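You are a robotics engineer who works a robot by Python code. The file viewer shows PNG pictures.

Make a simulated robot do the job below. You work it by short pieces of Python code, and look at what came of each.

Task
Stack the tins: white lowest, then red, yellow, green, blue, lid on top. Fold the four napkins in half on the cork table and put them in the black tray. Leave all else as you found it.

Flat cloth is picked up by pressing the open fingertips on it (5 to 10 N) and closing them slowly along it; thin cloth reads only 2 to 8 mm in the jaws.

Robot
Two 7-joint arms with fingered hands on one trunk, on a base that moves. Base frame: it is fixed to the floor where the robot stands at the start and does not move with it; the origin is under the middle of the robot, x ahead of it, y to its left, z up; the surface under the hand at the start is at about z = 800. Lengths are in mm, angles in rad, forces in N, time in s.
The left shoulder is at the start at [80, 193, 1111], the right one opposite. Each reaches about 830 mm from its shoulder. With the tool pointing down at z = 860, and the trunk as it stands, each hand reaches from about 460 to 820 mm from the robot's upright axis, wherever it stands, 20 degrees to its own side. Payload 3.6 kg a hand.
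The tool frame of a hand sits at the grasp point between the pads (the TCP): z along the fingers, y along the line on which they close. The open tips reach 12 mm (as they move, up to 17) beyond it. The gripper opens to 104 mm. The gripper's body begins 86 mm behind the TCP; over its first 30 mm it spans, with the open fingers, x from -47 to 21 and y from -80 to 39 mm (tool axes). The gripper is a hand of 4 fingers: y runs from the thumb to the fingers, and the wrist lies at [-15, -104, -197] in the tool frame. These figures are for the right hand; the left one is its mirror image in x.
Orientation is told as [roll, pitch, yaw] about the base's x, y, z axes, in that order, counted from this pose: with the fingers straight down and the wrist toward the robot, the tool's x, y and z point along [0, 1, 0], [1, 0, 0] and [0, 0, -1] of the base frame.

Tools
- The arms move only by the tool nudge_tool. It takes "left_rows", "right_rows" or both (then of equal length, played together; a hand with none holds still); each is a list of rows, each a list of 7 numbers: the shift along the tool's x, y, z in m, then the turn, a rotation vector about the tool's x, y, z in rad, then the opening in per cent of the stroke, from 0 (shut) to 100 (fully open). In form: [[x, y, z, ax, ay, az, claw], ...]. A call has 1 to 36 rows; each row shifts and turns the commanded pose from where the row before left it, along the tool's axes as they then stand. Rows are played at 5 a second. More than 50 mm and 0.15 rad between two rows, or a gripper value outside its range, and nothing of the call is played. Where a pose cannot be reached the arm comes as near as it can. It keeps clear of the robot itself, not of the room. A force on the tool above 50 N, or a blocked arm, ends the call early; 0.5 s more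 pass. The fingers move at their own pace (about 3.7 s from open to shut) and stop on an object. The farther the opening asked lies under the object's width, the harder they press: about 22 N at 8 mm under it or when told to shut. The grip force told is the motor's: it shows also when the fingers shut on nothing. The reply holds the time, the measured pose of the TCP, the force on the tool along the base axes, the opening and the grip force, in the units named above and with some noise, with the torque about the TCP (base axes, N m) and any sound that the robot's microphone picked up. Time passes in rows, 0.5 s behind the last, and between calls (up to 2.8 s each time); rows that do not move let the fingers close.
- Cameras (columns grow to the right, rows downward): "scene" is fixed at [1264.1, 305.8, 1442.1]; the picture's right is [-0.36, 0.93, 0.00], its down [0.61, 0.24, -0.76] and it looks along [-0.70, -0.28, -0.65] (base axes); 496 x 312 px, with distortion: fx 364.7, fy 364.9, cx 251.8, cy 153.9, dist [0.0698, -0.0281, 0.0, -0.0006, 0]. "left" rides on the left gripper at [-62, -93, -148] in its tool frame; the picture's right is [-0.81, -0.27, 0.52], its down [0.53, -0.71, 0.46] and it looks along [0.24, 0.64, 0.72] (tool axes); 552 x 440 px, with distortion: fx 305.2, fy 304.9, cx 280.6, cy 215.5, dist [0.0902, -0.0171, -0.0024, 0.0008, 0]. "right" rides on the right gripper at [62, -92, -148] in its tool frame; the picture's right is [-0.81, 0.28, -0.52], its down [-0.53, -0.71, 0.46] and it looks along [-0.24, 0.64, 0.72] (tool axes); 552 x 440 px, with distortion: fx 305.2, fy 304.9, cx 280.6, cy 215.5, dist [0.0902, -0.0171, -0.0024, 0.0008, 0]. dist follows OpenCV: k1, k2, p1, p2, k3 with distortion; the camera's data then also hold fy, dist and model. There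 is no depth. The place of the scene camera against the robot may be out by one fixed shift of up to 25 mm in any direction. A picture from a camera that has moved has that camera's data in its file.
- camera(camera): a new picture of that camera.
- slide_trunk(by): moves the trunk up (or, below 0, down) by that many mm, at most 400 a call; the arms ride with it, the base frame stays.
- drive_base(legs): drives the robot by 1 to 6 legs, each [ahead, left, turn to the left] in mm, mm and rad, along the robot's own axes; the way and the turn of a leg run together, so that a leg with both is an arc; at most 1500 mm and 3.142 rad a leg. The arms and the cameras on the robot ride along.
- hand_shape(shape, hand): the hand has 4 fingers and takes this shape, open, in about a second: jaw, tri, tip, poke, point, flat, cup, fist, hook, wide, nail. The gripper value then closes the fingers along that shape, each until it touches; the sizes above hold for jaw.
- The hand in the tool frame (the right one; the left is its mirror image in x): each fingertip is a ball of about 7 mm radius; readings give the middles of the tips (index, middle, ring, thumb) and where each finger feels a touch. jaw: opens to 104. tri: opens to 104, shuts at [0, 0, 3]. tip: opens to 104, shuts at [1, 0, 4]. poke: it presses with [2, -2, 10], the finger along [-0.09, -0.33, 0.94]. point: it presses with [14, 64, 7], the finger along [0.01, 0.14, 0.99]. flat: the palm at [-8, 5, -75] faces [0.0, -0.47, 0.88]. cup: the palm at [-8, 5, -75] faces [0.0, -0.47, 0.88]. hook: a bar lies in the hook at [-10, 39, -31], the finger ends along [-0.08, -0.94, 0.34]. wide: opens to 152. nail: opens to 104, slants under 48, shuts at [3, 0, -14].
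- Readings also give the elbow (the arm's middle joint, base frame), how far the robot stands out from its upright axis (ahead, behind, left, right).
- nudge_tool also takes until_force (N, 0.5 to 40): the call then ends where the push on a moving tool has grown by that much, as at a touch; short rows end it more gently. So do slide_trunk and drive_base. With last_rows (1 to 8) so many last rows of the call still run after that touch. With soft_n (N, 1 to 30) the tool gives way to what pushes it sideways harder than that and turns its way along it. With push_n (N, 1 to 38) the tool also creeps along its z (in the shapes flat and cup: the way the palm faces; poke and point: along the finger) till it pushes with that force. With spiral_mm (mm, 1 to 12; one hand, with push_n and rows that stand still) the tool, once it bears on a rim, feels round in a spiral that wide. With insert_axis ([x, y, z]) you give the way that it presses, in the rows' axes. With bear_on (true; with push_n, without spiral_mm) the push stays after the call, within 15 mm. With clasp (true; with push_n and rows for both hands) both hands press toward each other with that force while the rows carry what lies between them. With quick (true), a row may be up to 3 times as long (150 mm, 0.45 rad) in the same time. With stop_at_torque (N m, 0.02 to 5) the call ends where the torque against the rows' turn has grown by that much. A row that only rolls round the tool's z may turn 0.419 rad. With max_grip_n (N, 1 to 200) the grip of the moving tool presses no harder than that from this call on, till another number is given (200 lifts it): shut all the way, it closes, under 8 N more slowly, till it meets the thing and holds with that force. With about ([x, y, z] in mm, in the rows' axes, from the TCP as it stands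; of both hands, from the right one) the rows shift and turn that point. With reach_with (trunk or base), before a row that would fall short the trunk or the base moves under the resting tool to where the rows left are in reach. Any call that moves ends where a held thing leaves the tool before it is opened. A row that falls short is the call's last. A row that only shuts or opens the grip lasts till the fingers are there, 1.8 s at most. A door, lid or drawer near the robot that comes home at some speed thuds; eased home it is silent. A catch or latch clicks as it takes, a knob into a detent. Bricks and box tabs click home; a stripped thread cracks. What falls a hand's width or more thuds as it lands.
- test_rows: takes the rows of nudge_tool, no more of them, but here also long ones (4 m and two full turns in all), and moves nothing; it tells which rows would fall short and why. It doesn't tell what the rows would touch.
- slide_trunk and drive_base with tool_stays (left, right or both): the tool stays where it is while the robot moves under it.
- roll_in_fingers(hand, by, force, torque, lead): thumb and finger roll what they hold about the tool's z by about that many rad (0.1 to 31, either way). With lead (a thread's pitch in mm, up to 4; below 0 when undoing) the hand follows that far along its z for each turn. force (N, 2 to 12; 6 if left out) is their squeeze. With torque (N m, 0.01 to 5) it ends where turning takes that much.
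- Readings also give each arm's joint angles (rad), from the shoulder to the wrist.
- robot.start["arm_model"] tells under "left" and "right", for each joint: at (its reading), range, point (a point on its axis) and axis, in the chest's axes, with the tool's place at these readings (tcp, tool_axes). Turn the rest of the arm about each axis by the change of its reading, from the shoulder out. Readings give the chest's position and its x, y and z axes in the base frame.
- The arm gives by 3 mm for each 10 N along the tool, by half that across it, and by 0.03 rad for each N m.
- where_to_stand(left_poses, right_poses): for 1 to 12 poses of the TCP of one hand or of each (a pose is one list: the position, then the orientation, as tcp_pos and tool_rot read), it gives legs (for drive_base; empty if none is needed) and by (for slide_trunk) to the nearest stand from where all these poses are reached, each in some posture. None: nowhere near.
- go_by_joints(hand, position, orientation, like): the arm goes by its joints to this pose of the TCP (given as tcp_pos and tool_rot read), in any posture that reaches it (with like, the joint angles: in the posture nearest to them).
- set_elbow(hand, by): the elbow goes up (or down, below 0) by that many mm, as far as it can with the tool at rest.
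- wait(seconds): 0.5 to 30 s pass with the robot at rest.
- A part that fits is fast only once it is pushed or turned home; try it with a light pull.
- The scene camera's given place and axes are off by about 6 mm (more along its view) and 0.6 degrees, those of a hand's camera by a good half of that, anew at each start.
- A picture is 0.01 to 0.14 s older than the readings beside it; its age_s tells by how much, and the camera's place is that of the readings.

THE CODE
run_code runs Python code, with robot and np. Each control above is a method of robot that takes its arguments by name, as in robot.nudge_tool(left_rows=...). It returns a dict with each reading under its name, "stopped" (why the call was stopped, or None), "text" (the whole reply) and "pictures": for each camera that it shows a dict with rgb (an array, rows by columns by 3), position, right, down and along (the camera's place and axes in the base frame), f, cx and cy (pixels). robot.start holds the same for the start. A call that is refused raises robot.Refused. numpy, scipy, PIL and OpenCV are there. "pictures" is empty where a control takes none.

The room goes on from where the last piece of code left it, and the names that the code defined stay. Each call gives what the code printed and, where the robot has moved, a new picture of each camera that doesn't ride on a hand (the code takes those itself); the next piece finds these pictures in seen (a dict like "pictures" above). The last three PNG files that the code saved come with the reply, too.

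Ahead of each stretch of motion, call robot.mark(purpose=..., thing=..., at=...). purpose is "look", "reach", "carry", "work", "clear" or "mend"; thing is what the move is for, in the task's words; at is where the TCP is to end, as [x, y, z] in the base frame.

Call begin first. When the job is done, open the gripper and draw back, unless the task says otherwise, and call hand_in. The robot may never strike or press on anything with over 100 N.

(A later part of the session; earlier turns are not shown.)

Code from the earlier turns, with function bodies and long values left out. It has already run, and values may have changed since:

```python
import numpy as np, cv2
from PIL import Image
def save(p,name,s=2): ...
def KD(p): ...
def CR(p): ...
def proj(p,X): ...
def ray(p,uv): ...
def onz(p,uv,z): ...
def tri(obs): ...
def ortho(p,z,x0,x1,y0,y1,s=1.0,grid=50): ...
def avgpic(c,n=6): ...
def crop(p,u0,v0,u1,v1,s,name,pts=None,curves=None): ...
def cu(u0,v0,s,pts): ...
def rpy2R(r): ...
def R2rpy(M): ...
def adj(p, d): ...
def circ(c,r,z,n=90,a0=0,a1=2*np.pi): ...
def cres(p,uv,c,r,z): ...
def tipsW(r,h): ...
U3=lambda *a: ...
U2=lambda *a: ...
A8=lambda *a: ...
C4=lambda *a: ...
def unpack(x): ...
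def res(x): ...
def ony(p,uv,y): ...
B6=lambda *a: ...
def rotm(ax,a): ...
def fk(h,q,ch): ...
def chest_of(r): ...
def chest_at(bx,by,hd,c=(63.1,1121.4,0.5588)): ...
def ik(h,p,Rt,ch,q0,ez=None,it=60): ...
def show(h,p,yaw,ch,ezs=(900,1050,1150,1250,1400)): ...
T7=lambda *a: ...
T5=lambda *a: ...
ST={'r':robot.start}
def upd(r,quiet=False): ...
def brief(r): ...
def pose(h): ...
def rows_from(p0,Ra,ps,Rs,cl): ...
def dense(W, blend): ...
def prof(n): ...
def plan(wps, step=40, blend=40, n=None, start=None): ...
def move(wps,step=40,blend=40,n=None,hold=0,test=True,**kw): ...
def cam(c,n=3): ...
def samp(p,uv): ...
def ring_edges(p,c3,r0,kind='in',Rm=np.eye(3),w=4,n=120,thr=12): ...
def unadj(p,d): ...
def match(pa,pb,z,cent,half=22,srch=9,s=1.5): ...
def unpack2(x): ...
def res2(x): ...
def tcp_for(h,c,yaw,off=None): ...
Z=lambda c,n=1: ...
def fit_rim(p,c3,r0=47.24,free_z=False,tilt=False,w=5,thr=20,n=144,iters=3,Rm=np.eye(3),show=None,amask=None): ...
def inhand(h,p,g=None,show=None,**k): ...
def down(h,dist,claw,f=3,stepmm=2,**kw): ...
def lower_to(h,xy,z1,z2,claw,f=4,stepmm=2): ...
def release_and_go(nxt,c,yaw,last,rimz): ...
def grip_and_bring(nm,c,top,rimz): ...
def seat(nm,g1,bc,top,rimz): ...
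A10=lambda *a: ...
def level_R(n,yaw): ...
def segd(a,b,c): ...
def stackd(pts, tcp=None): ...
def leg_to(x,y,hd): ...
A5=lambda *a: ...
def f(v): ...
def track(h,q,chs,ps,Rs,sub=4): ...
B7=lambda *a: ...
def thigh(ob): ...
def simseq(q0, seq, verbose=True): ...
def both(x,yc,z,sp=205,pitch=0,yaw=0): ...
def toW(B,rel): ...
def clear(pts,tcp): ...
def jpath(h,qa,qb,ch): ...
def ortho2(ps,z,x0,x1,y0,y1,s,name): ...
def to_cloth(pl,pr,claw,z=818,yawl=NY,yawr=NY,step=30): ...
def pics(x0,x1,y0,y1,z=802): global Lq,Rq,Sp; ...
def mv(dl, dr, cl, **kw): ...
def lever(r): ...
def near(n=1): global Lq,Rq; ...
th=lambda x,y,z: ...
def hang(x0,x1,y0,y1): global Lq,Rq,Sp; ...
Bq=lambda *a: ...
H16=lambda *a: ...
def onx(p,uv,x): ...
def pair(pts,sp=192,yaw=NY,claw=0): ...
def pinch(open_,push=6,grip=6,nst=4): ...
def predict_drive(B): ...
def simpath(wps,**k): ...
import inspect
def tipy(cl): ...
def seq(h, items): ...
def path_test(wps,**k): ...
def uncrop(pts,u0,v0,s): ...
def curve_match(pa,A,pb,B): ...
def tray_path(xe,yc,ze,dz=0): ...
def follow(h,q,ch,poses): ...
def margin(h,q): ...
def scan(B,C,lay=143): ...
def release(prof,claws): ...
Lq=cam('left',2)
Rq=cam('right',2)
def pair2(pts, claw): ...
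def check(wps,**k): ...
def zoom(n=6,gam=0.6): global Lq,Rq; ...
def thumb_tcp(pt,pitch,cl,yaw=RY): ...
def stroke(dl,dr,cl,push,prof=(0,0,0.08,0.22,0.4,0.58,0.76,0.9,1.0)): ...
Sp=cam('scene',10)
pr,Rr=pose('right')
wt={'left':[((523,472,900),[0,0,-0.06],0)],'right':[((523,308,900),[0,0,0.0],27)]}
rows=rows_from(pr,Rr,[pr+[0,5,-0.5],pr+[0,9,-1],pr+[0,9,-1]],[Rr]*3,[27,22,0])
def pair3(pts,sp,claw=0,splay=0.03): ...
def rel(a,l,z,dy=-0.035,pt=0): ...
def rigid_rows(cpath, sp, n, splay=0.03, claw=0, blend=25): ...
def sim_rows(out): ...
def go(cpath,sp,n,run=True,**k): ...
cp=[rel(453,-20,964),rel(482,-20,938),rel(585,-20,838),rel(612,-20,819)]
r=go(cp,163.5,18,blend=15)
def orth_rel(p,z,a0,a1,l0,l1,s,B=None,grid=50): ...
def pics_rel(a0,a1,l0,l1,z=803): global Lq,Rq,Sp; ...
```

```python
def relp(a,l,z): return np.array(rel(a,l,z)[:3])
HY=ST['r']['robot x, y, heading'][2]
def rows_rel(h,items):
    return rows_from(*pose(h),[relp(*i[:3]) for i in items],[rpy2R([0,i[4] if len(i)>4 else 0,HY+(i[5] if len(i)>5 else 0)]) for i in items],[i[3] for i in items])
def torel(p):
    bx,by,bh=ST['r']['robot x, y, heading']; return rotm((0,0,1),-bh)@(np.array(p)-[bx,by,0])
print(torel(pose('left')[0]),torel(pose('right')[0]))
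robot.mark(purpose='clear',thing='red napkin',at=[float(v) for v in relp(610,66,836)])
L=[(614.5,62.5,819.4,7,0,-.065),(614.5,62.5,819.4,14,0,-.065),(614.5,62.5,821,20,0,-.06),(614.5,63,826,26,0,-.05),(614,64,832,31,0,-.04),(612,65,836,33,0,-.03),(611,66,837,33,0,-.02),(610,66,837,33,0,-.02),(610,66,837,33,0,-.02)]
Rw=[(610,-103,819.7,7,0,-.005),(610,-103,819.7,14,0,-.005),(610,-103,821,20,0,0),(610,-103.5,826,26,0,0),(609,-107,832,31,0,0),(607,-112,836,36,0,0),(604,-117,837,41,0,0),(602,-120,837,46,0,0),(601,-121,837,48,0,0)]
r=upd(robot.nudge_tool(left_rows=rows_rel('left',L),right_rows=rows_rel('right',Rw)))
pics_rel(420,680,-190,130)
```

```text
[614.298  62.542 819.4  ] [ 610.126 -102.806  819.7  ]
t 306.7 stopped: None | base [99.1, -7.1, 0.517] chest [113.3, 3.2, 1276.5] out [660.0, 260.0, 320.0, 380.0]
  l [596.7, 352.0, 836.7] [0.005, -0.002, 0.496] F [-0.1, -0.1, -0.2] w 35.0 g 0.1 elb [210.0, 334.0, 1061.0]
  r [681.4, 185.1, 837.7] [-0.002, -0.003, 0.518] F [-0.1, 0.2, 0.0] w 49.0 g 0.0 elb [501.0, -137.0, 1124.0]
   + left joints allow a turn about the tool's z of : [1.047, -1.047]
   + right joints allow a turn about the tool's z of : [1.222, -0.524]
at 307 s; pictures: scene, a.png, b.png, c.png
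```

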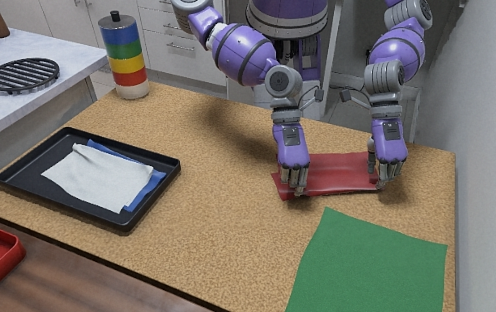

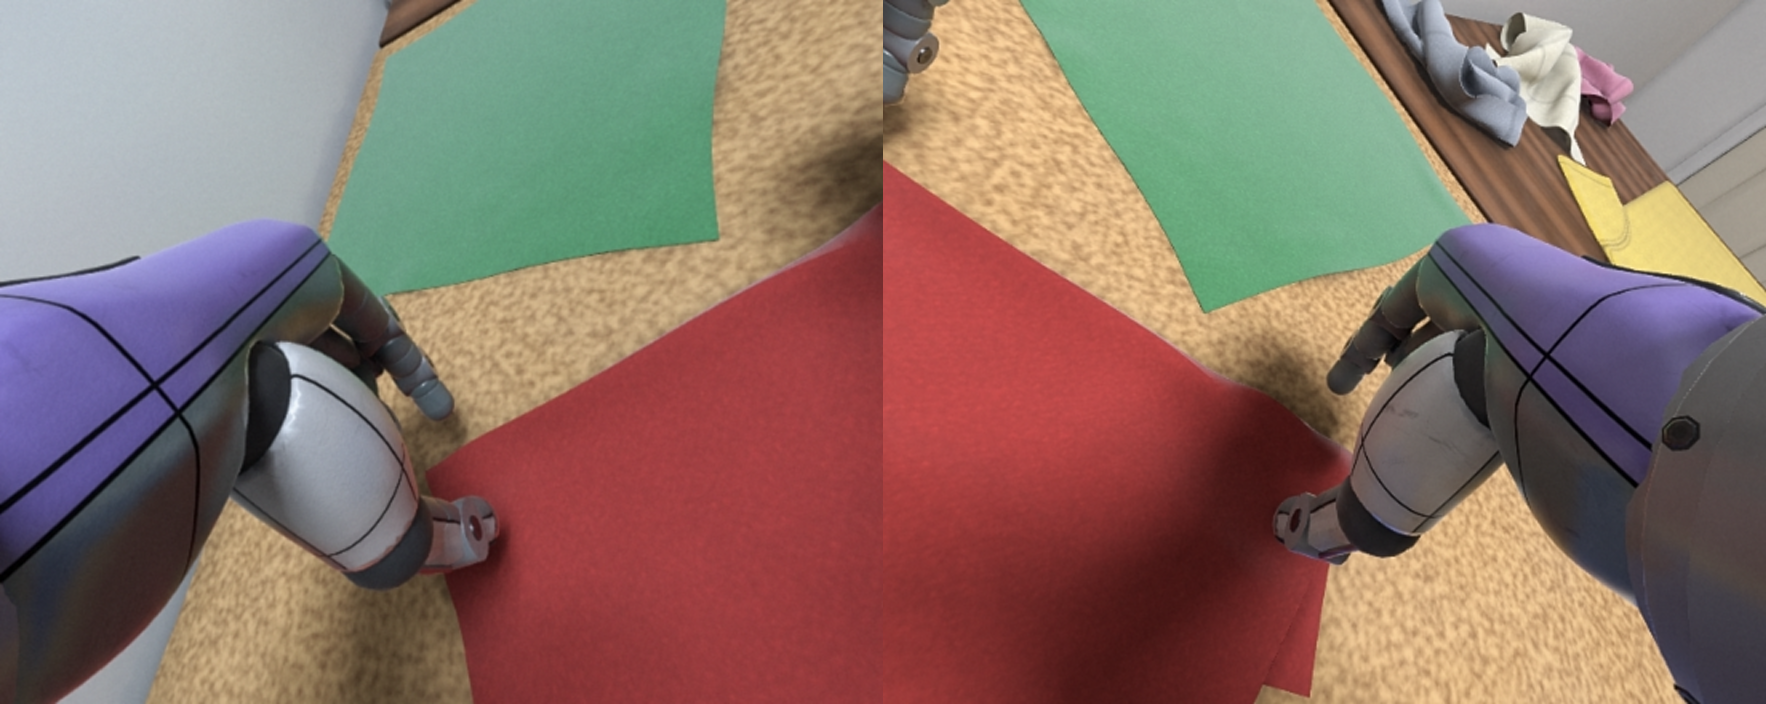

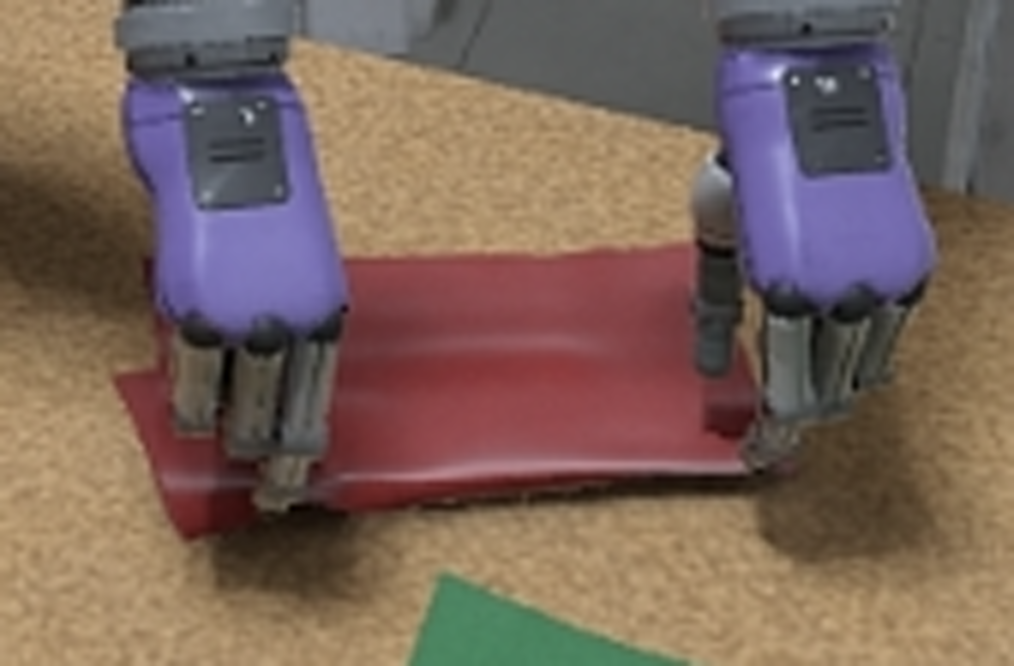

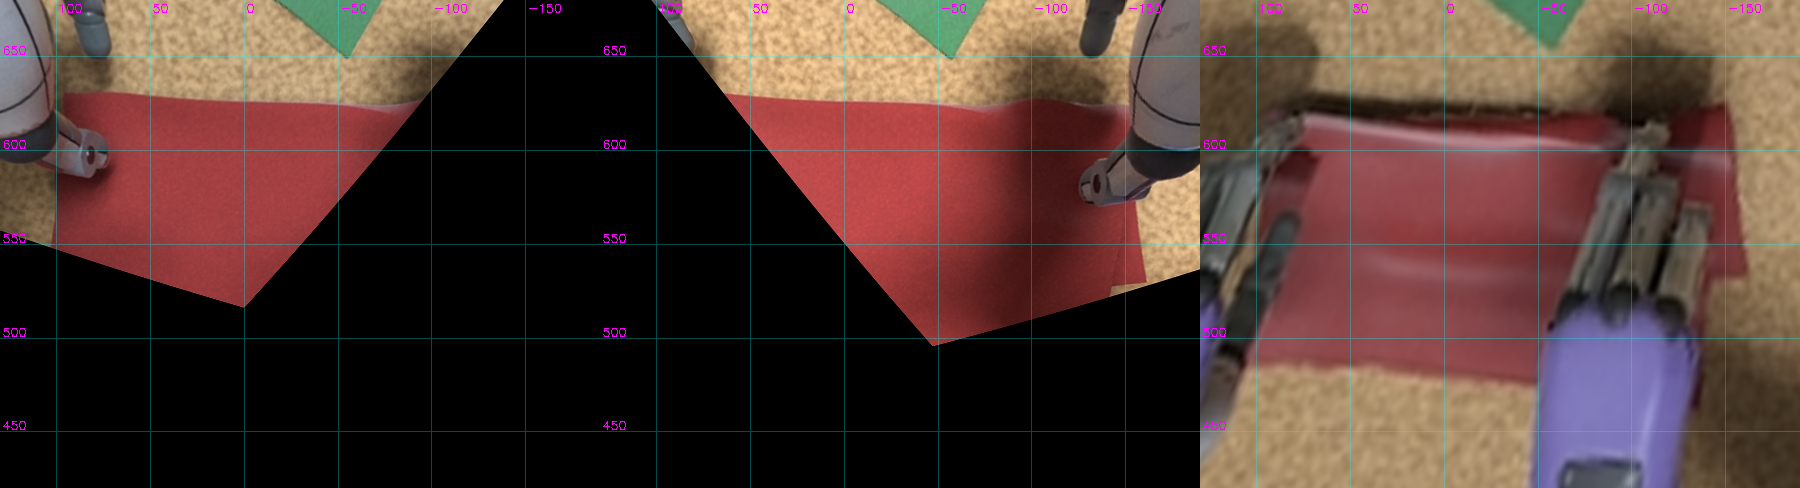

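```python
robot.mark(purpose='work',thing='red napkin',at=[float(v) for v in relp(632,-125,814)])
L=[(613,66,831,33,0.01,-.02),(615,66,823,33,0.025,-.02),(615,66,817,33,0.035,-.02)]
Rw=[(601,-121,831,48,0.005,0),(601,-121,823,48,0.01,0),(601,-121,817,48,0.015,0)]
r=upd(robot.nudge_tool(left_rows=rows_rel('left',L),right_rows=rows_rel('right',Rw)),True)
d=relp(633,-125,0)-relp(601,-121,0)
r=stroke((0,0,0),d,None,4) if False else None
prof_=(0,0,0.1,0.28,0.5,0.72,0.9,1.0)
pr,Rr=pose('right')
r=upd(robot.nudge_tool(left_rows=Z(33.5,len(prof_)),right_rows=rows_from(pr,Rr,[pr+d*t for t in prof_],[Rr]*len(prof_),[48]*len(prof_)),push_n=4)); print(lever(r),r['left_fingertips'],r['right_fingertips'])
print(torel(pose('left')[0]),torel(pose('right')[0]))
pics_rel(420,680,-190,130)
```

```text
t 309.9 stopped: None | base [99.0, -7.2, 0.517] chest [112.1, 2.8, 1276.5] out [680.0, 260.0, 300.0, 340.0]
  l [601.2, 354.3, 813.0] [0.0, 0.028, 0.496] F [-1.5, 0.5, 4.9] w 33.6 g 0.1 elb [223.0, 322.0, 1064.0]
  r [709.9, 197.1, 812.3] [0.0, 0.01, 0.518] F [-2.8, -1.1, 5.1] w 49.0 g 0.1 elb [492.0, -97.0, 1117.0]
   + left_touch : [[-3.0, 25.9, 12.4], None, None, None]
   + right_touch : [[3.0, 33.3, 12.4], None, None, None]
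   + left joints allow a turn about the tool's z of : [0.873, -0.873]
   + right joints allow a turn about the tool's z of : [0.873, -0.349]
{'left': (np.float64(4.9), -26), 'right': (np.float64(5.1), -28)} [[0.0, 23.8, 3.5], [7.9, -4.0, -47.2], [25.3, -6.9, -56.3], [0.2, -25.6, 3.4]] [[0.0, 30.6, 4.3], [-8.9, -3.3, -47.6], [-24.8, -7.1, -55.0], [0.0, -33.7, 3.7]]
[615.246  66.029 813.   ] [ 632.039 -124.353  812.3  ]
at 310 s; pictures: scene, a.png, b.png, c.png
```

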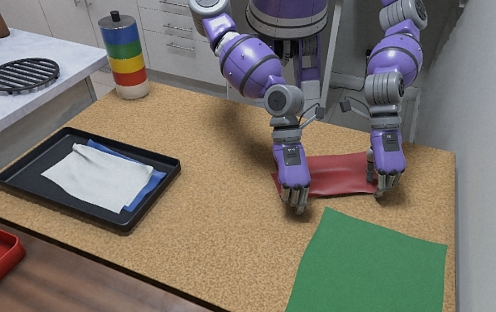

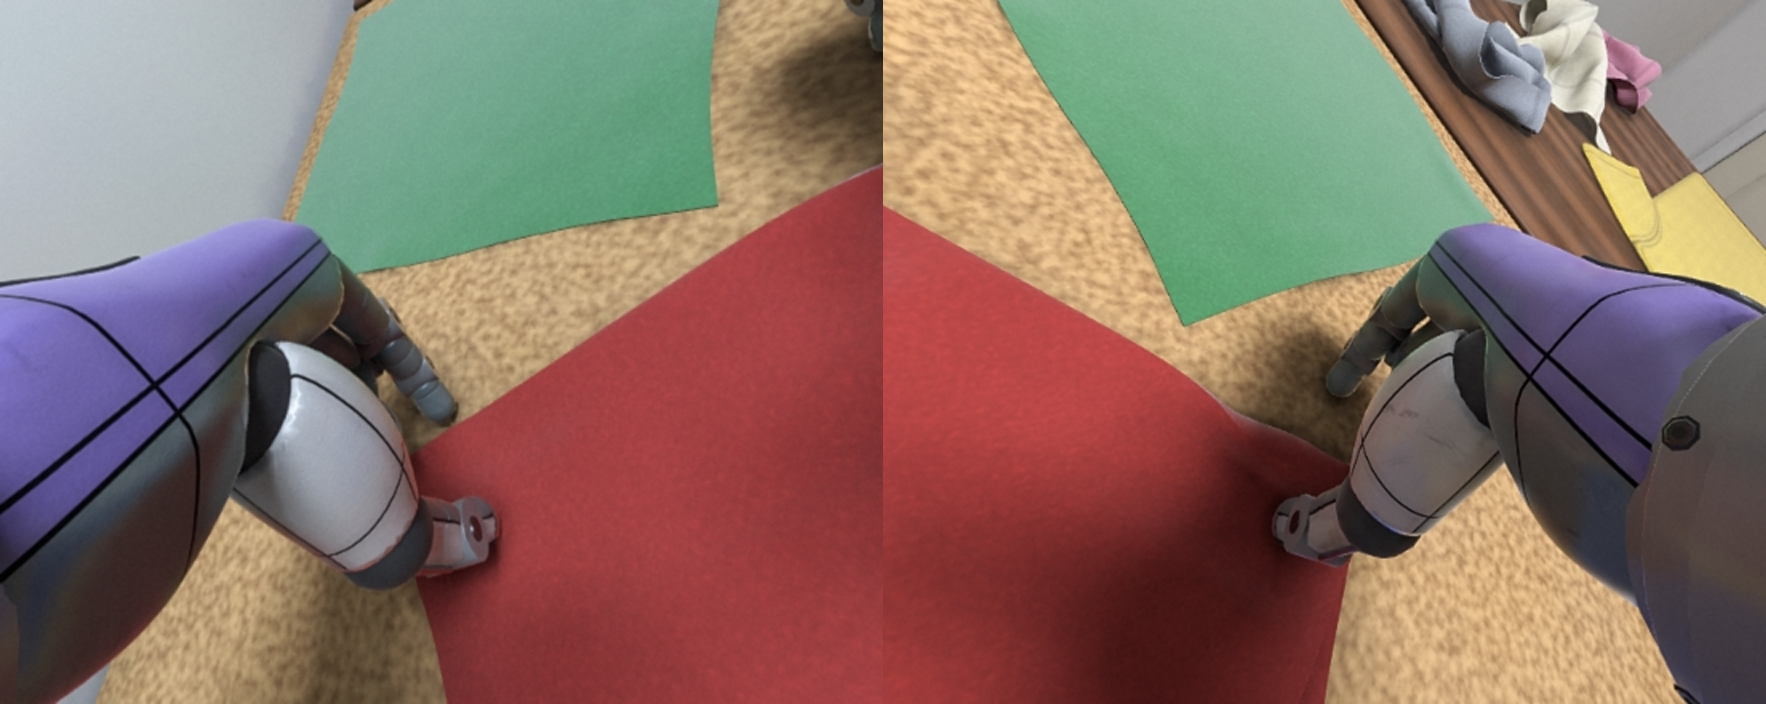

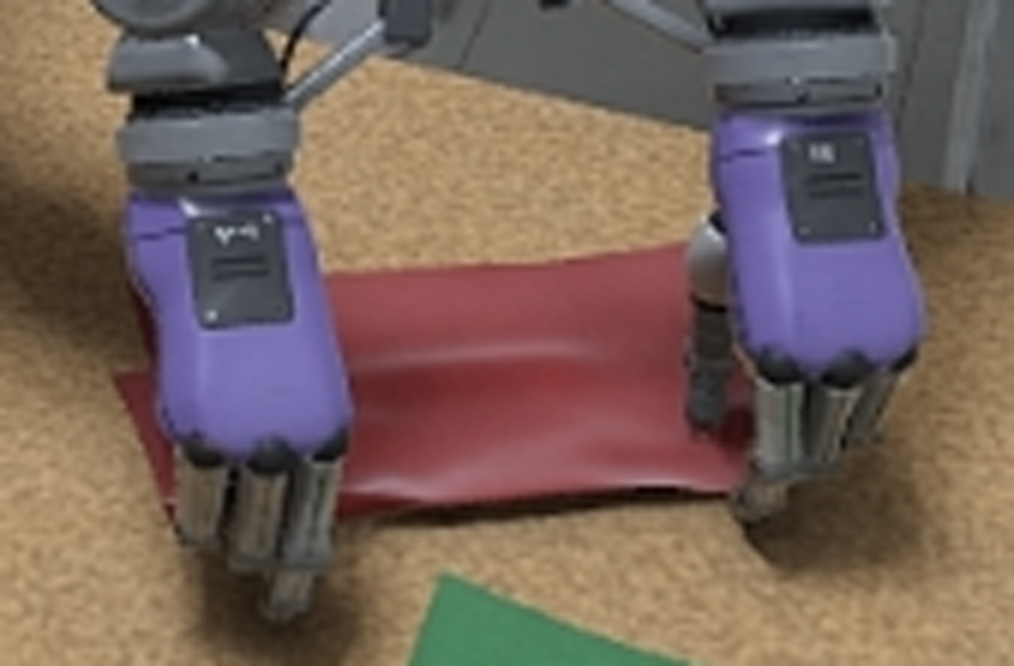

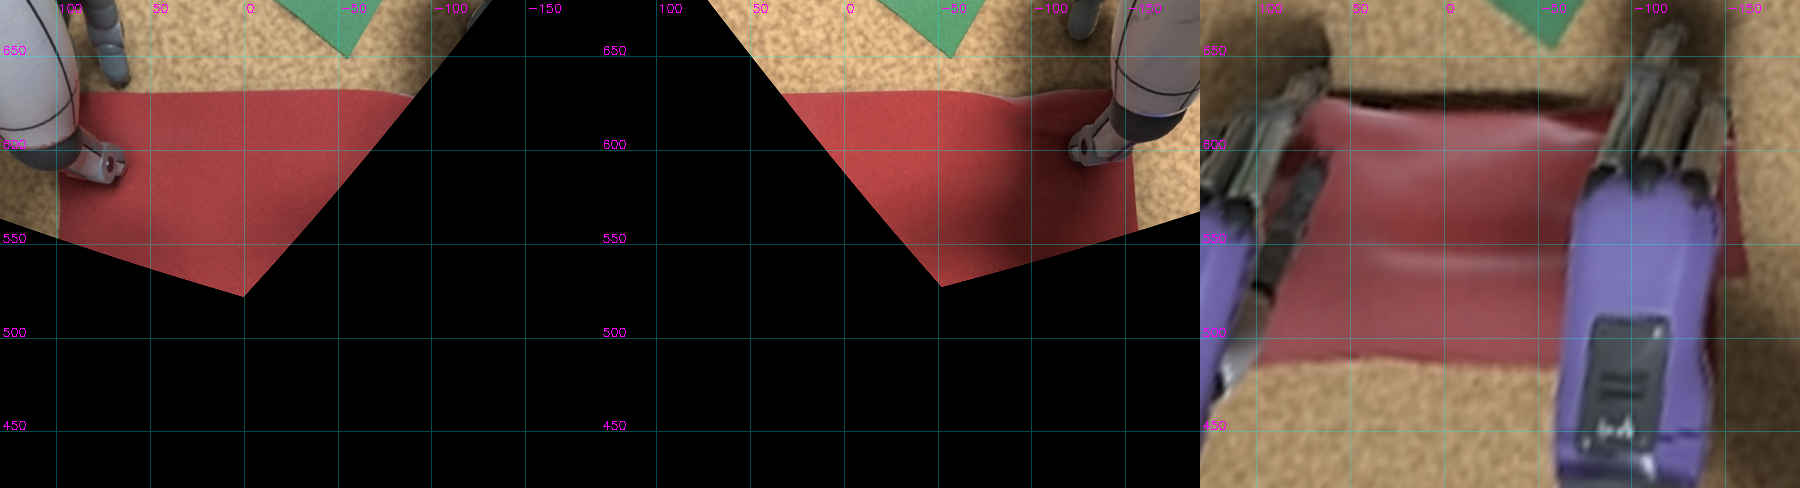

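```python
robot.mark(purpose='reach',thing='red napkin',at=[float(v) for v in relp(626,-124,813)])
Rw=[(632,-124.3,817,52,0.02,0),(630,-124,819,58,0.02,0),(628,-123.5,819,64,0.01,0),(626.5,-123,819,70,0,0),(626.5,-123,818,75,-0.01,0),(626.5,-123,816,75,-0.018,0)]
L=[(615.2,66,813+z,34,p,-.02) for z,p in ((0.5,0.028),(1,0.02),(1.5,0.008),(1.5,-0.004),(1.5,-0.014),(1.5,-0.018))]
r=upd(robot.nudge_tool(left_rows=rows_rel('left',L),right_rows=rows_rel('right',Rw)),True)
r=upd(robot.nudge_tool(left_rows=Z(34,3),right_rows=Z(75,3),push_n=5)); print(lever(r),r['left_fingertips'],r['right_fingertips'])
print(torel(pose('left')[0]),torel(pose('right')[0]))
pics_rel(420,680,-190,130)
```

```text
t 312.9 stopped: None | base [99.1, -7.1, 0.517] chest [112.4, 2.9, 1276.6] out [680.0, 260.0, 300.0, 350.0]
  l [601.5, 353.7, 812.9] [0.002, -0.009, 0.501] F [-0.8, -0.4, 6.0] w 33.2 g 0.1 elb [217.0, 322.0, 1059.0]
  r [705.4, 196.1, 811.5] [0.0, -0.005, 0.511] F [1.4, 0.5, 7.0] w 76.3 g 0.0 elb [491.0, -104.0, 1114.0]
   + left_mean force : [-0.62, -0.13, 5.28]
   + right_mean force : [0.83, 0.11, 3.64]
   + left joints allow a turn about the tool's z of : [0.873, -0.873]
   + right joints allow a turn about the tool's z of : [0.873, -0.349]
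{'left': (np.float64(6.0), 13), 'right': (np.float64(7.0), 54)} [[0.3, 24.4, 4.1], [7.9, -4.0, -47.2], [25.3, -6.9, -56.3], [0.2, -26.0, 3.0]] [[0.6, 45.7, 4.1], [-8.9, -3.3, -47.6], [-24.8, -7.1, -55.0], [0.7, -46.1, 3.0]]
[615.074  65.322 812.9  ] [ 627.497 -123.036  811.5  ]
at 313 s; pictures: scene, a.png, b.png, c.png
```

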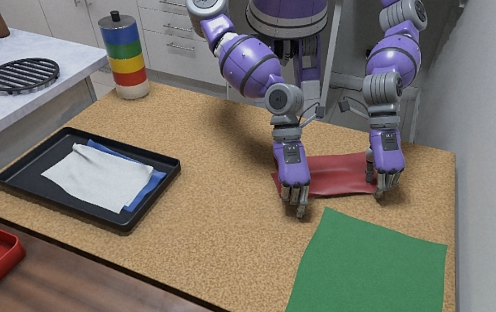

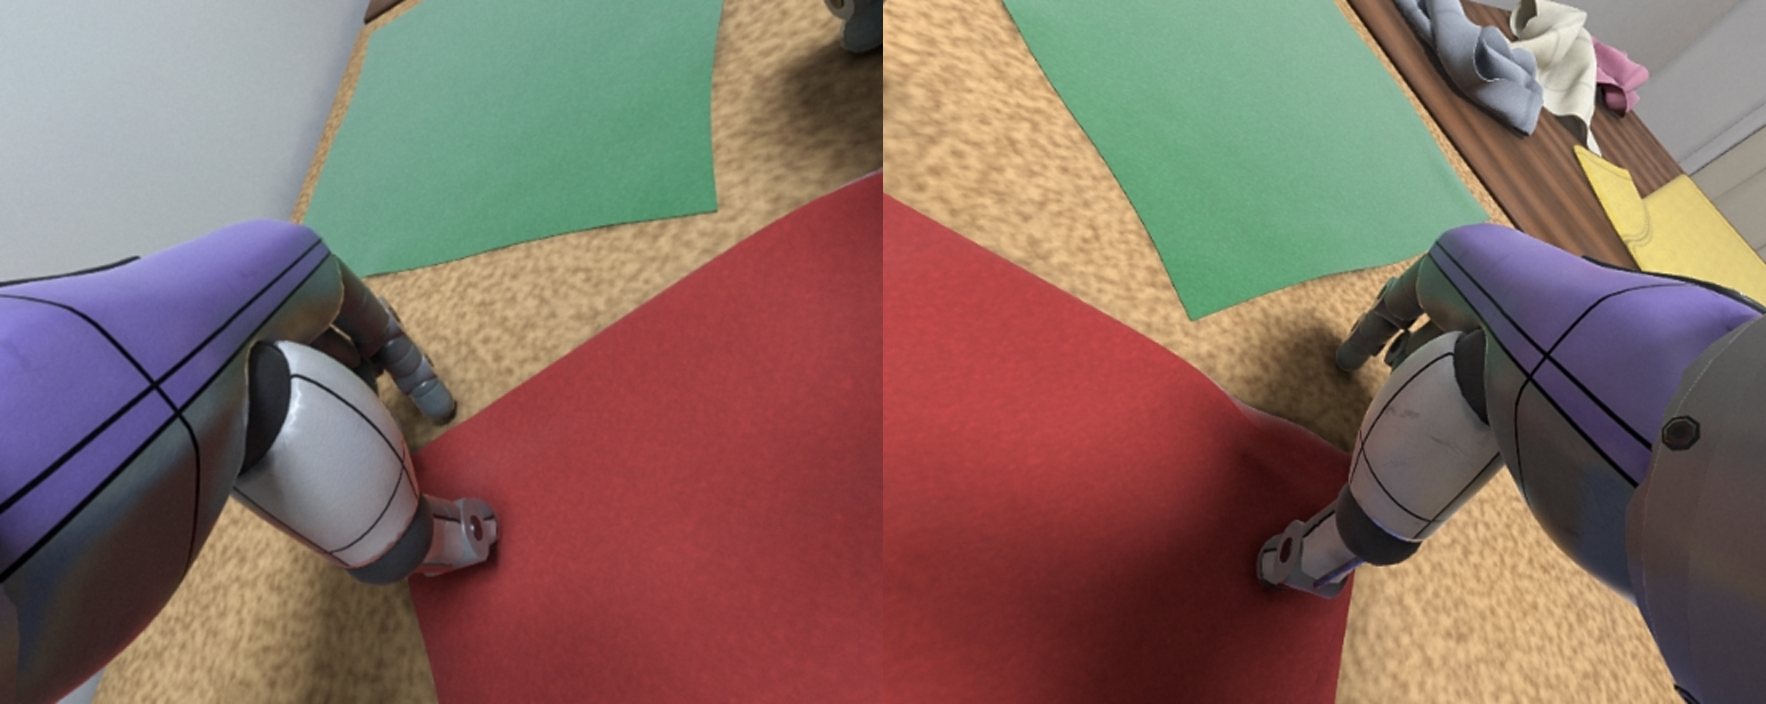

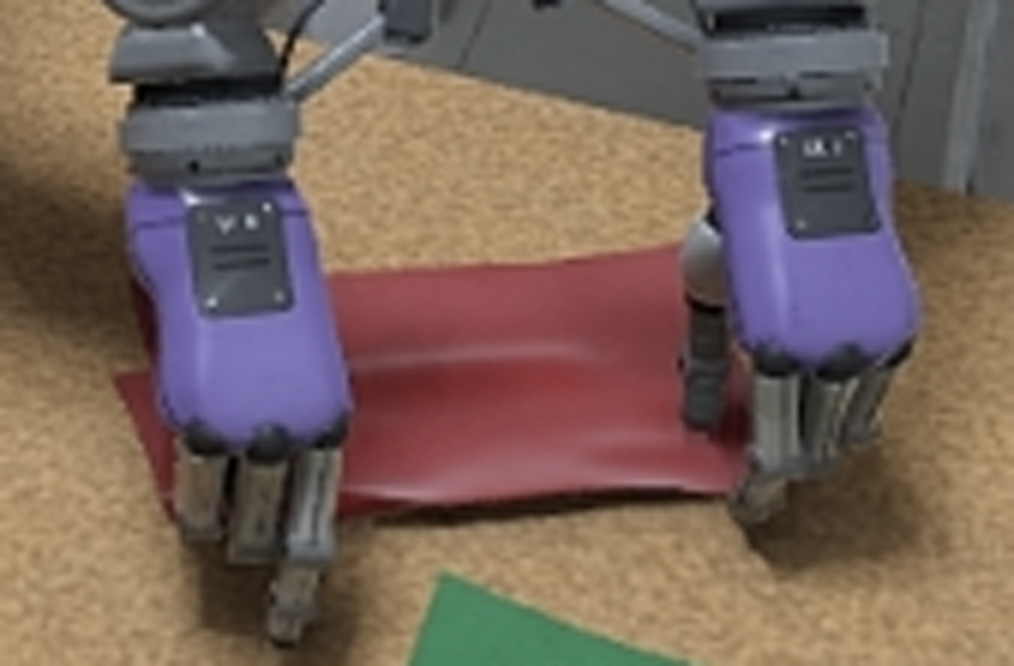

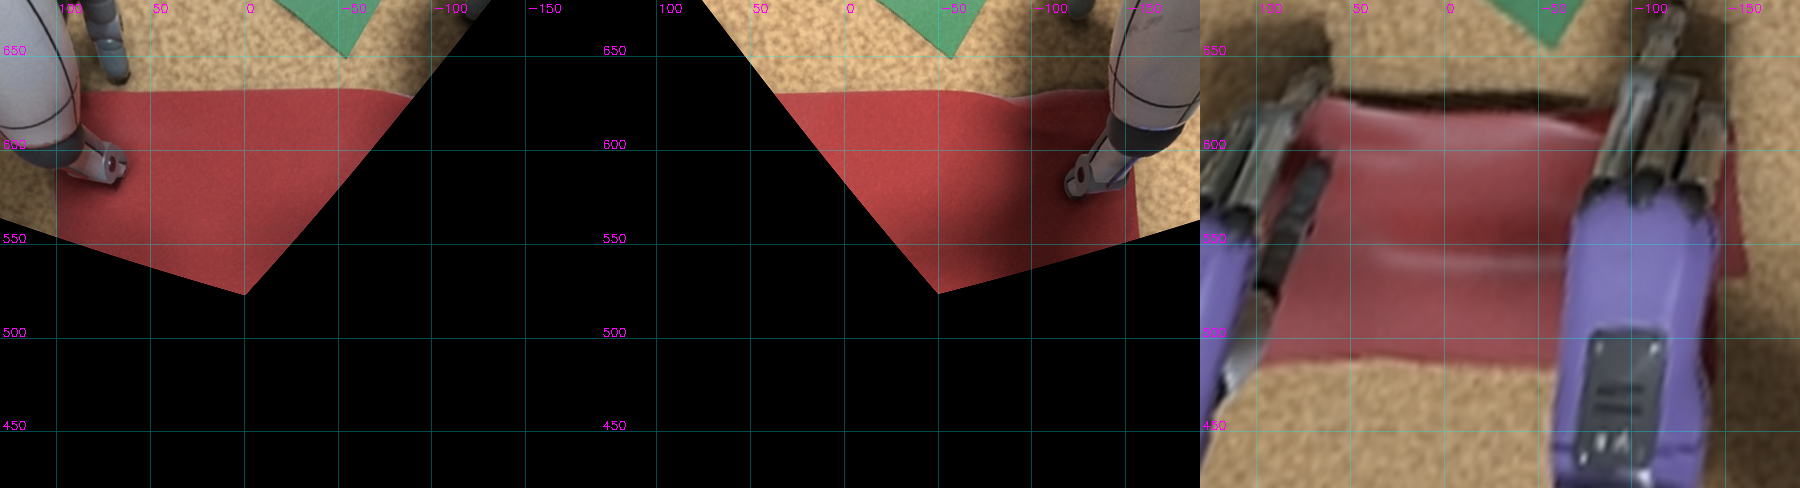

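```python
r=upd(robot.nudge_tool(left_rows=[[0,0,0,-0.004,0,0,34]]+Z(0,12),right_rows=[[0,0,0,-0.008,0,0,75]]+Z(0,12),push_n=5,max_grip_n=6)); print(lever(r),r['left_fingertips'],r['right_fingertips'])
print(torel(pose('left')[0]),torel(pose('right')[0]))
pics_rel(420,680,-190,130); near(2)
```

```text
t 318.6 stopped: None | base [99.1, -7.1, 0.517] chest [112.2, 2.8, 1276.6] out [670.0, 260.0, 310.0, 350.0]
  l [600.8, 353.4, 811.9] [0.002, -0.012, 0.501] F [-0.8, -1.1, 5.0] w 0.0 g 6.4 elb [216.0, 322.0, 1058.0]
  r [704.6, 195.8, 812.3] [0.002, -0.017, 0.511] F [-1.1, 0.4, 5.6] w 1.8 g 6.0 elb [491.0, -108.0, 1113.0]
   + left_mean force : [-0.94, -1.02, 4.99]
   + right_mean force : [-1.34, -0.05, 4.51]
   + left joints allow a turn about the tool's z of : [0.873, -0.873]
   + right joints allow a turn about the tool's z of : [0.873, -0.349]
{'left': (np.float64(5.0), 6), 'right': (np.float64(5.6), 26)} [[-3.3, -3.2, 1.6], [8.3, -2.0, -58.6], [25.1, -4.2, -65.7], [0.3, -12.9, 2.6]] [[3.2, -2.5, 2.1], [-9.4, -2.7, -59.2], [-25.1, -4.2, -66.4], [-1.6, -18.3, 2.0]]
[614.317  65.407 811.9  ] [ 626.653 -122.901  812.3  ]
at 319 s; pictures: scene, b.png, c.png, a.png
```

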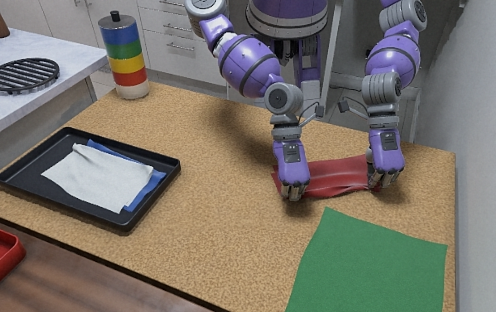

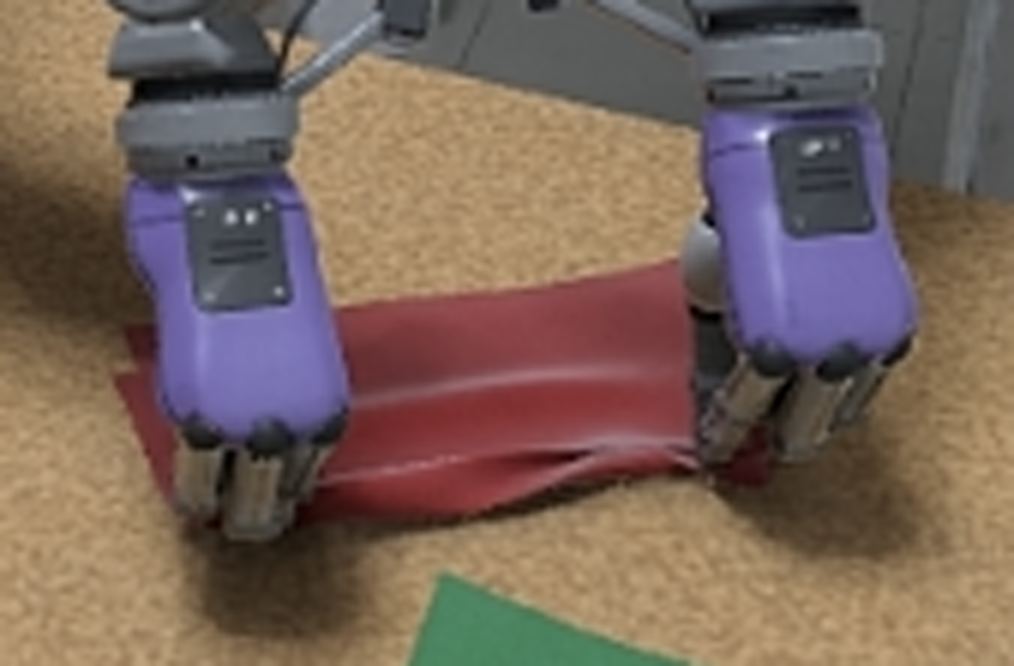

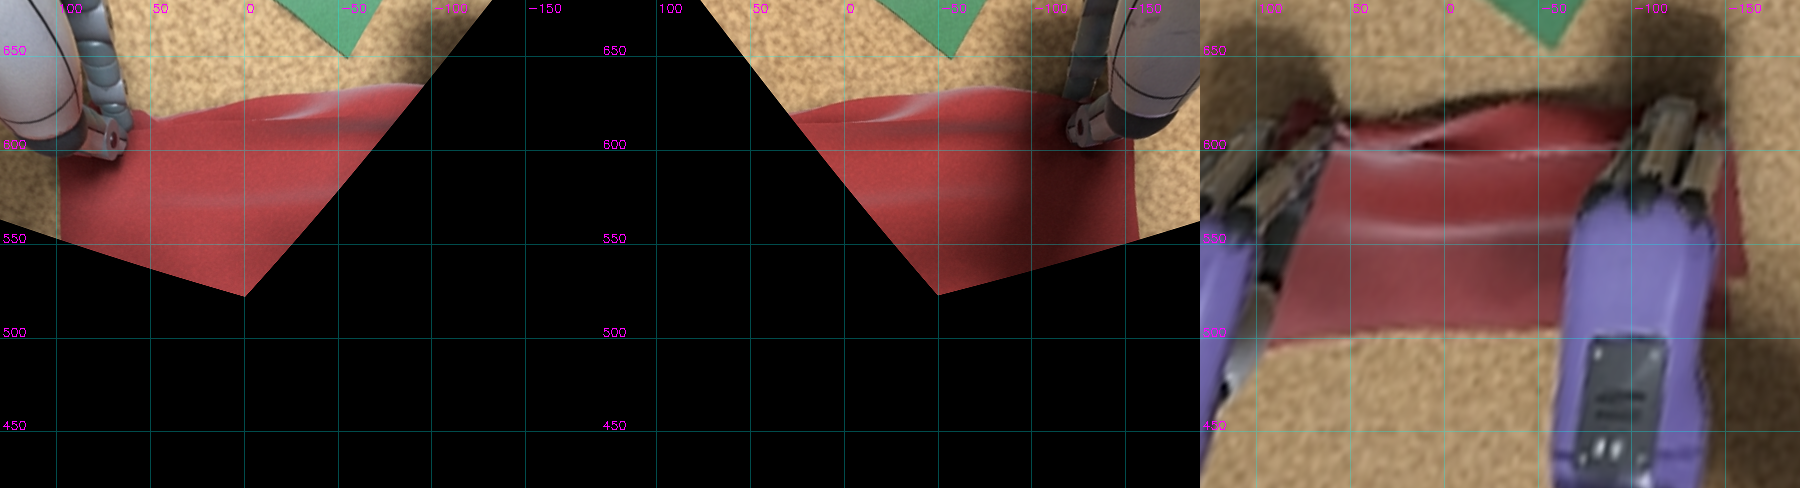

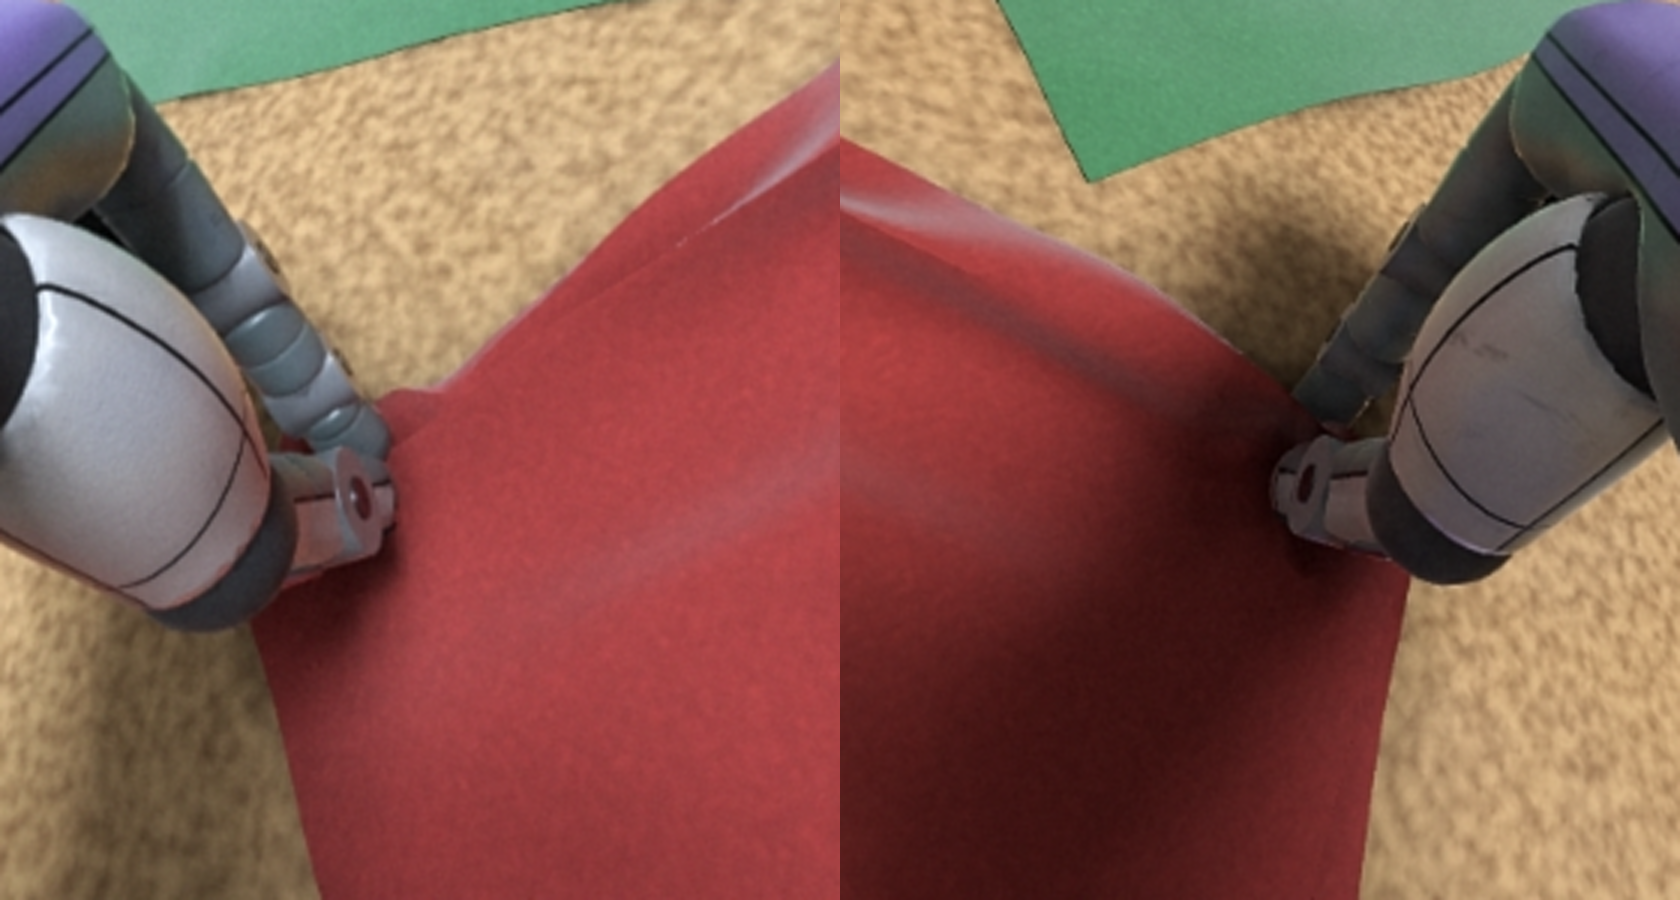

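```python
robot.mark(purpose='mend',thing='red napkin',at=[float(v) for v in relp(616,63,812)])
L=[(614.3,65.4,817,0,-0.008,-.016),(614.5,65,824,8,0,-.016),(615,64.5,829,15,0.005,-.016),(615.5,64,830,22,0.008,-.016),(616,63.5,830,28,0.01,-.016),(616,63,828,28,0.01,-.016),(616,63,823,28,0.01,-.016),(616,63,817,28,0.01,-.016)]
r=upd(robot.nudge_tool(left_rows=rows_rel('left',L)),True)
r=upd(robot.nudge_tool(left_rows=Z(28,4),push_n=6)); print(lever(r),r['left_fingertips'],r['right_fingertips'])
print(torel(pose('left')[0]),torel(pose('right')[0]))
pics_rel(420,680,-190,130); near(2)
```

```text
t 321.8 stopped: None | base [99.1, -7.1, 0.517] chest [112.0, 2.9, 1276.6] out [670.0, 260.0, 300.0, 350.0]
  l [603.9, 352.9, 812.1] [-0.005, 0.003, 0.503] F [-1.8, 0.3, 7.6] w 30.1 g 0.0 elb [221.0, 319.0, 1061.0]
  r [704.4, 195.7, 812.2] [0.002, -0.017, 0.511] F [-1.3, -0.6, 4.6] w 1.4 g 6.7 elb [491.0, -107.0, 1113.0]
   + left_mean force : [-0.96, 0.12, 5.04]
   + left_touch : [[-3.5, 22.1, 12.7], None, None, None]
   + right_mean force : [-1.21, 0.6, 5.55]
   + left joints allow a turn about the tool's z of : [0.873, -0.873]
{'left': (np.float64(7.6), 4), 'right': (np.float64(4.6), 25)} [[-0.5, 21.3, 4.7], [7.4, -3.4, -46.4], [24.7, -7.2, -55.6], [-0.3, -23.7, 2.8]] [[3.7, -2.7, 2.1], [-9.4, -2.7, -59.2], [-25.1, -4.2, -66.4], [-1.5, -16.4, 2.6]]
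[616.764  63.44  812.1  ] [ 626.43  -122.889  812.2  ]
at 322 s; pictures: scene, b.png, c.png, a.png
```

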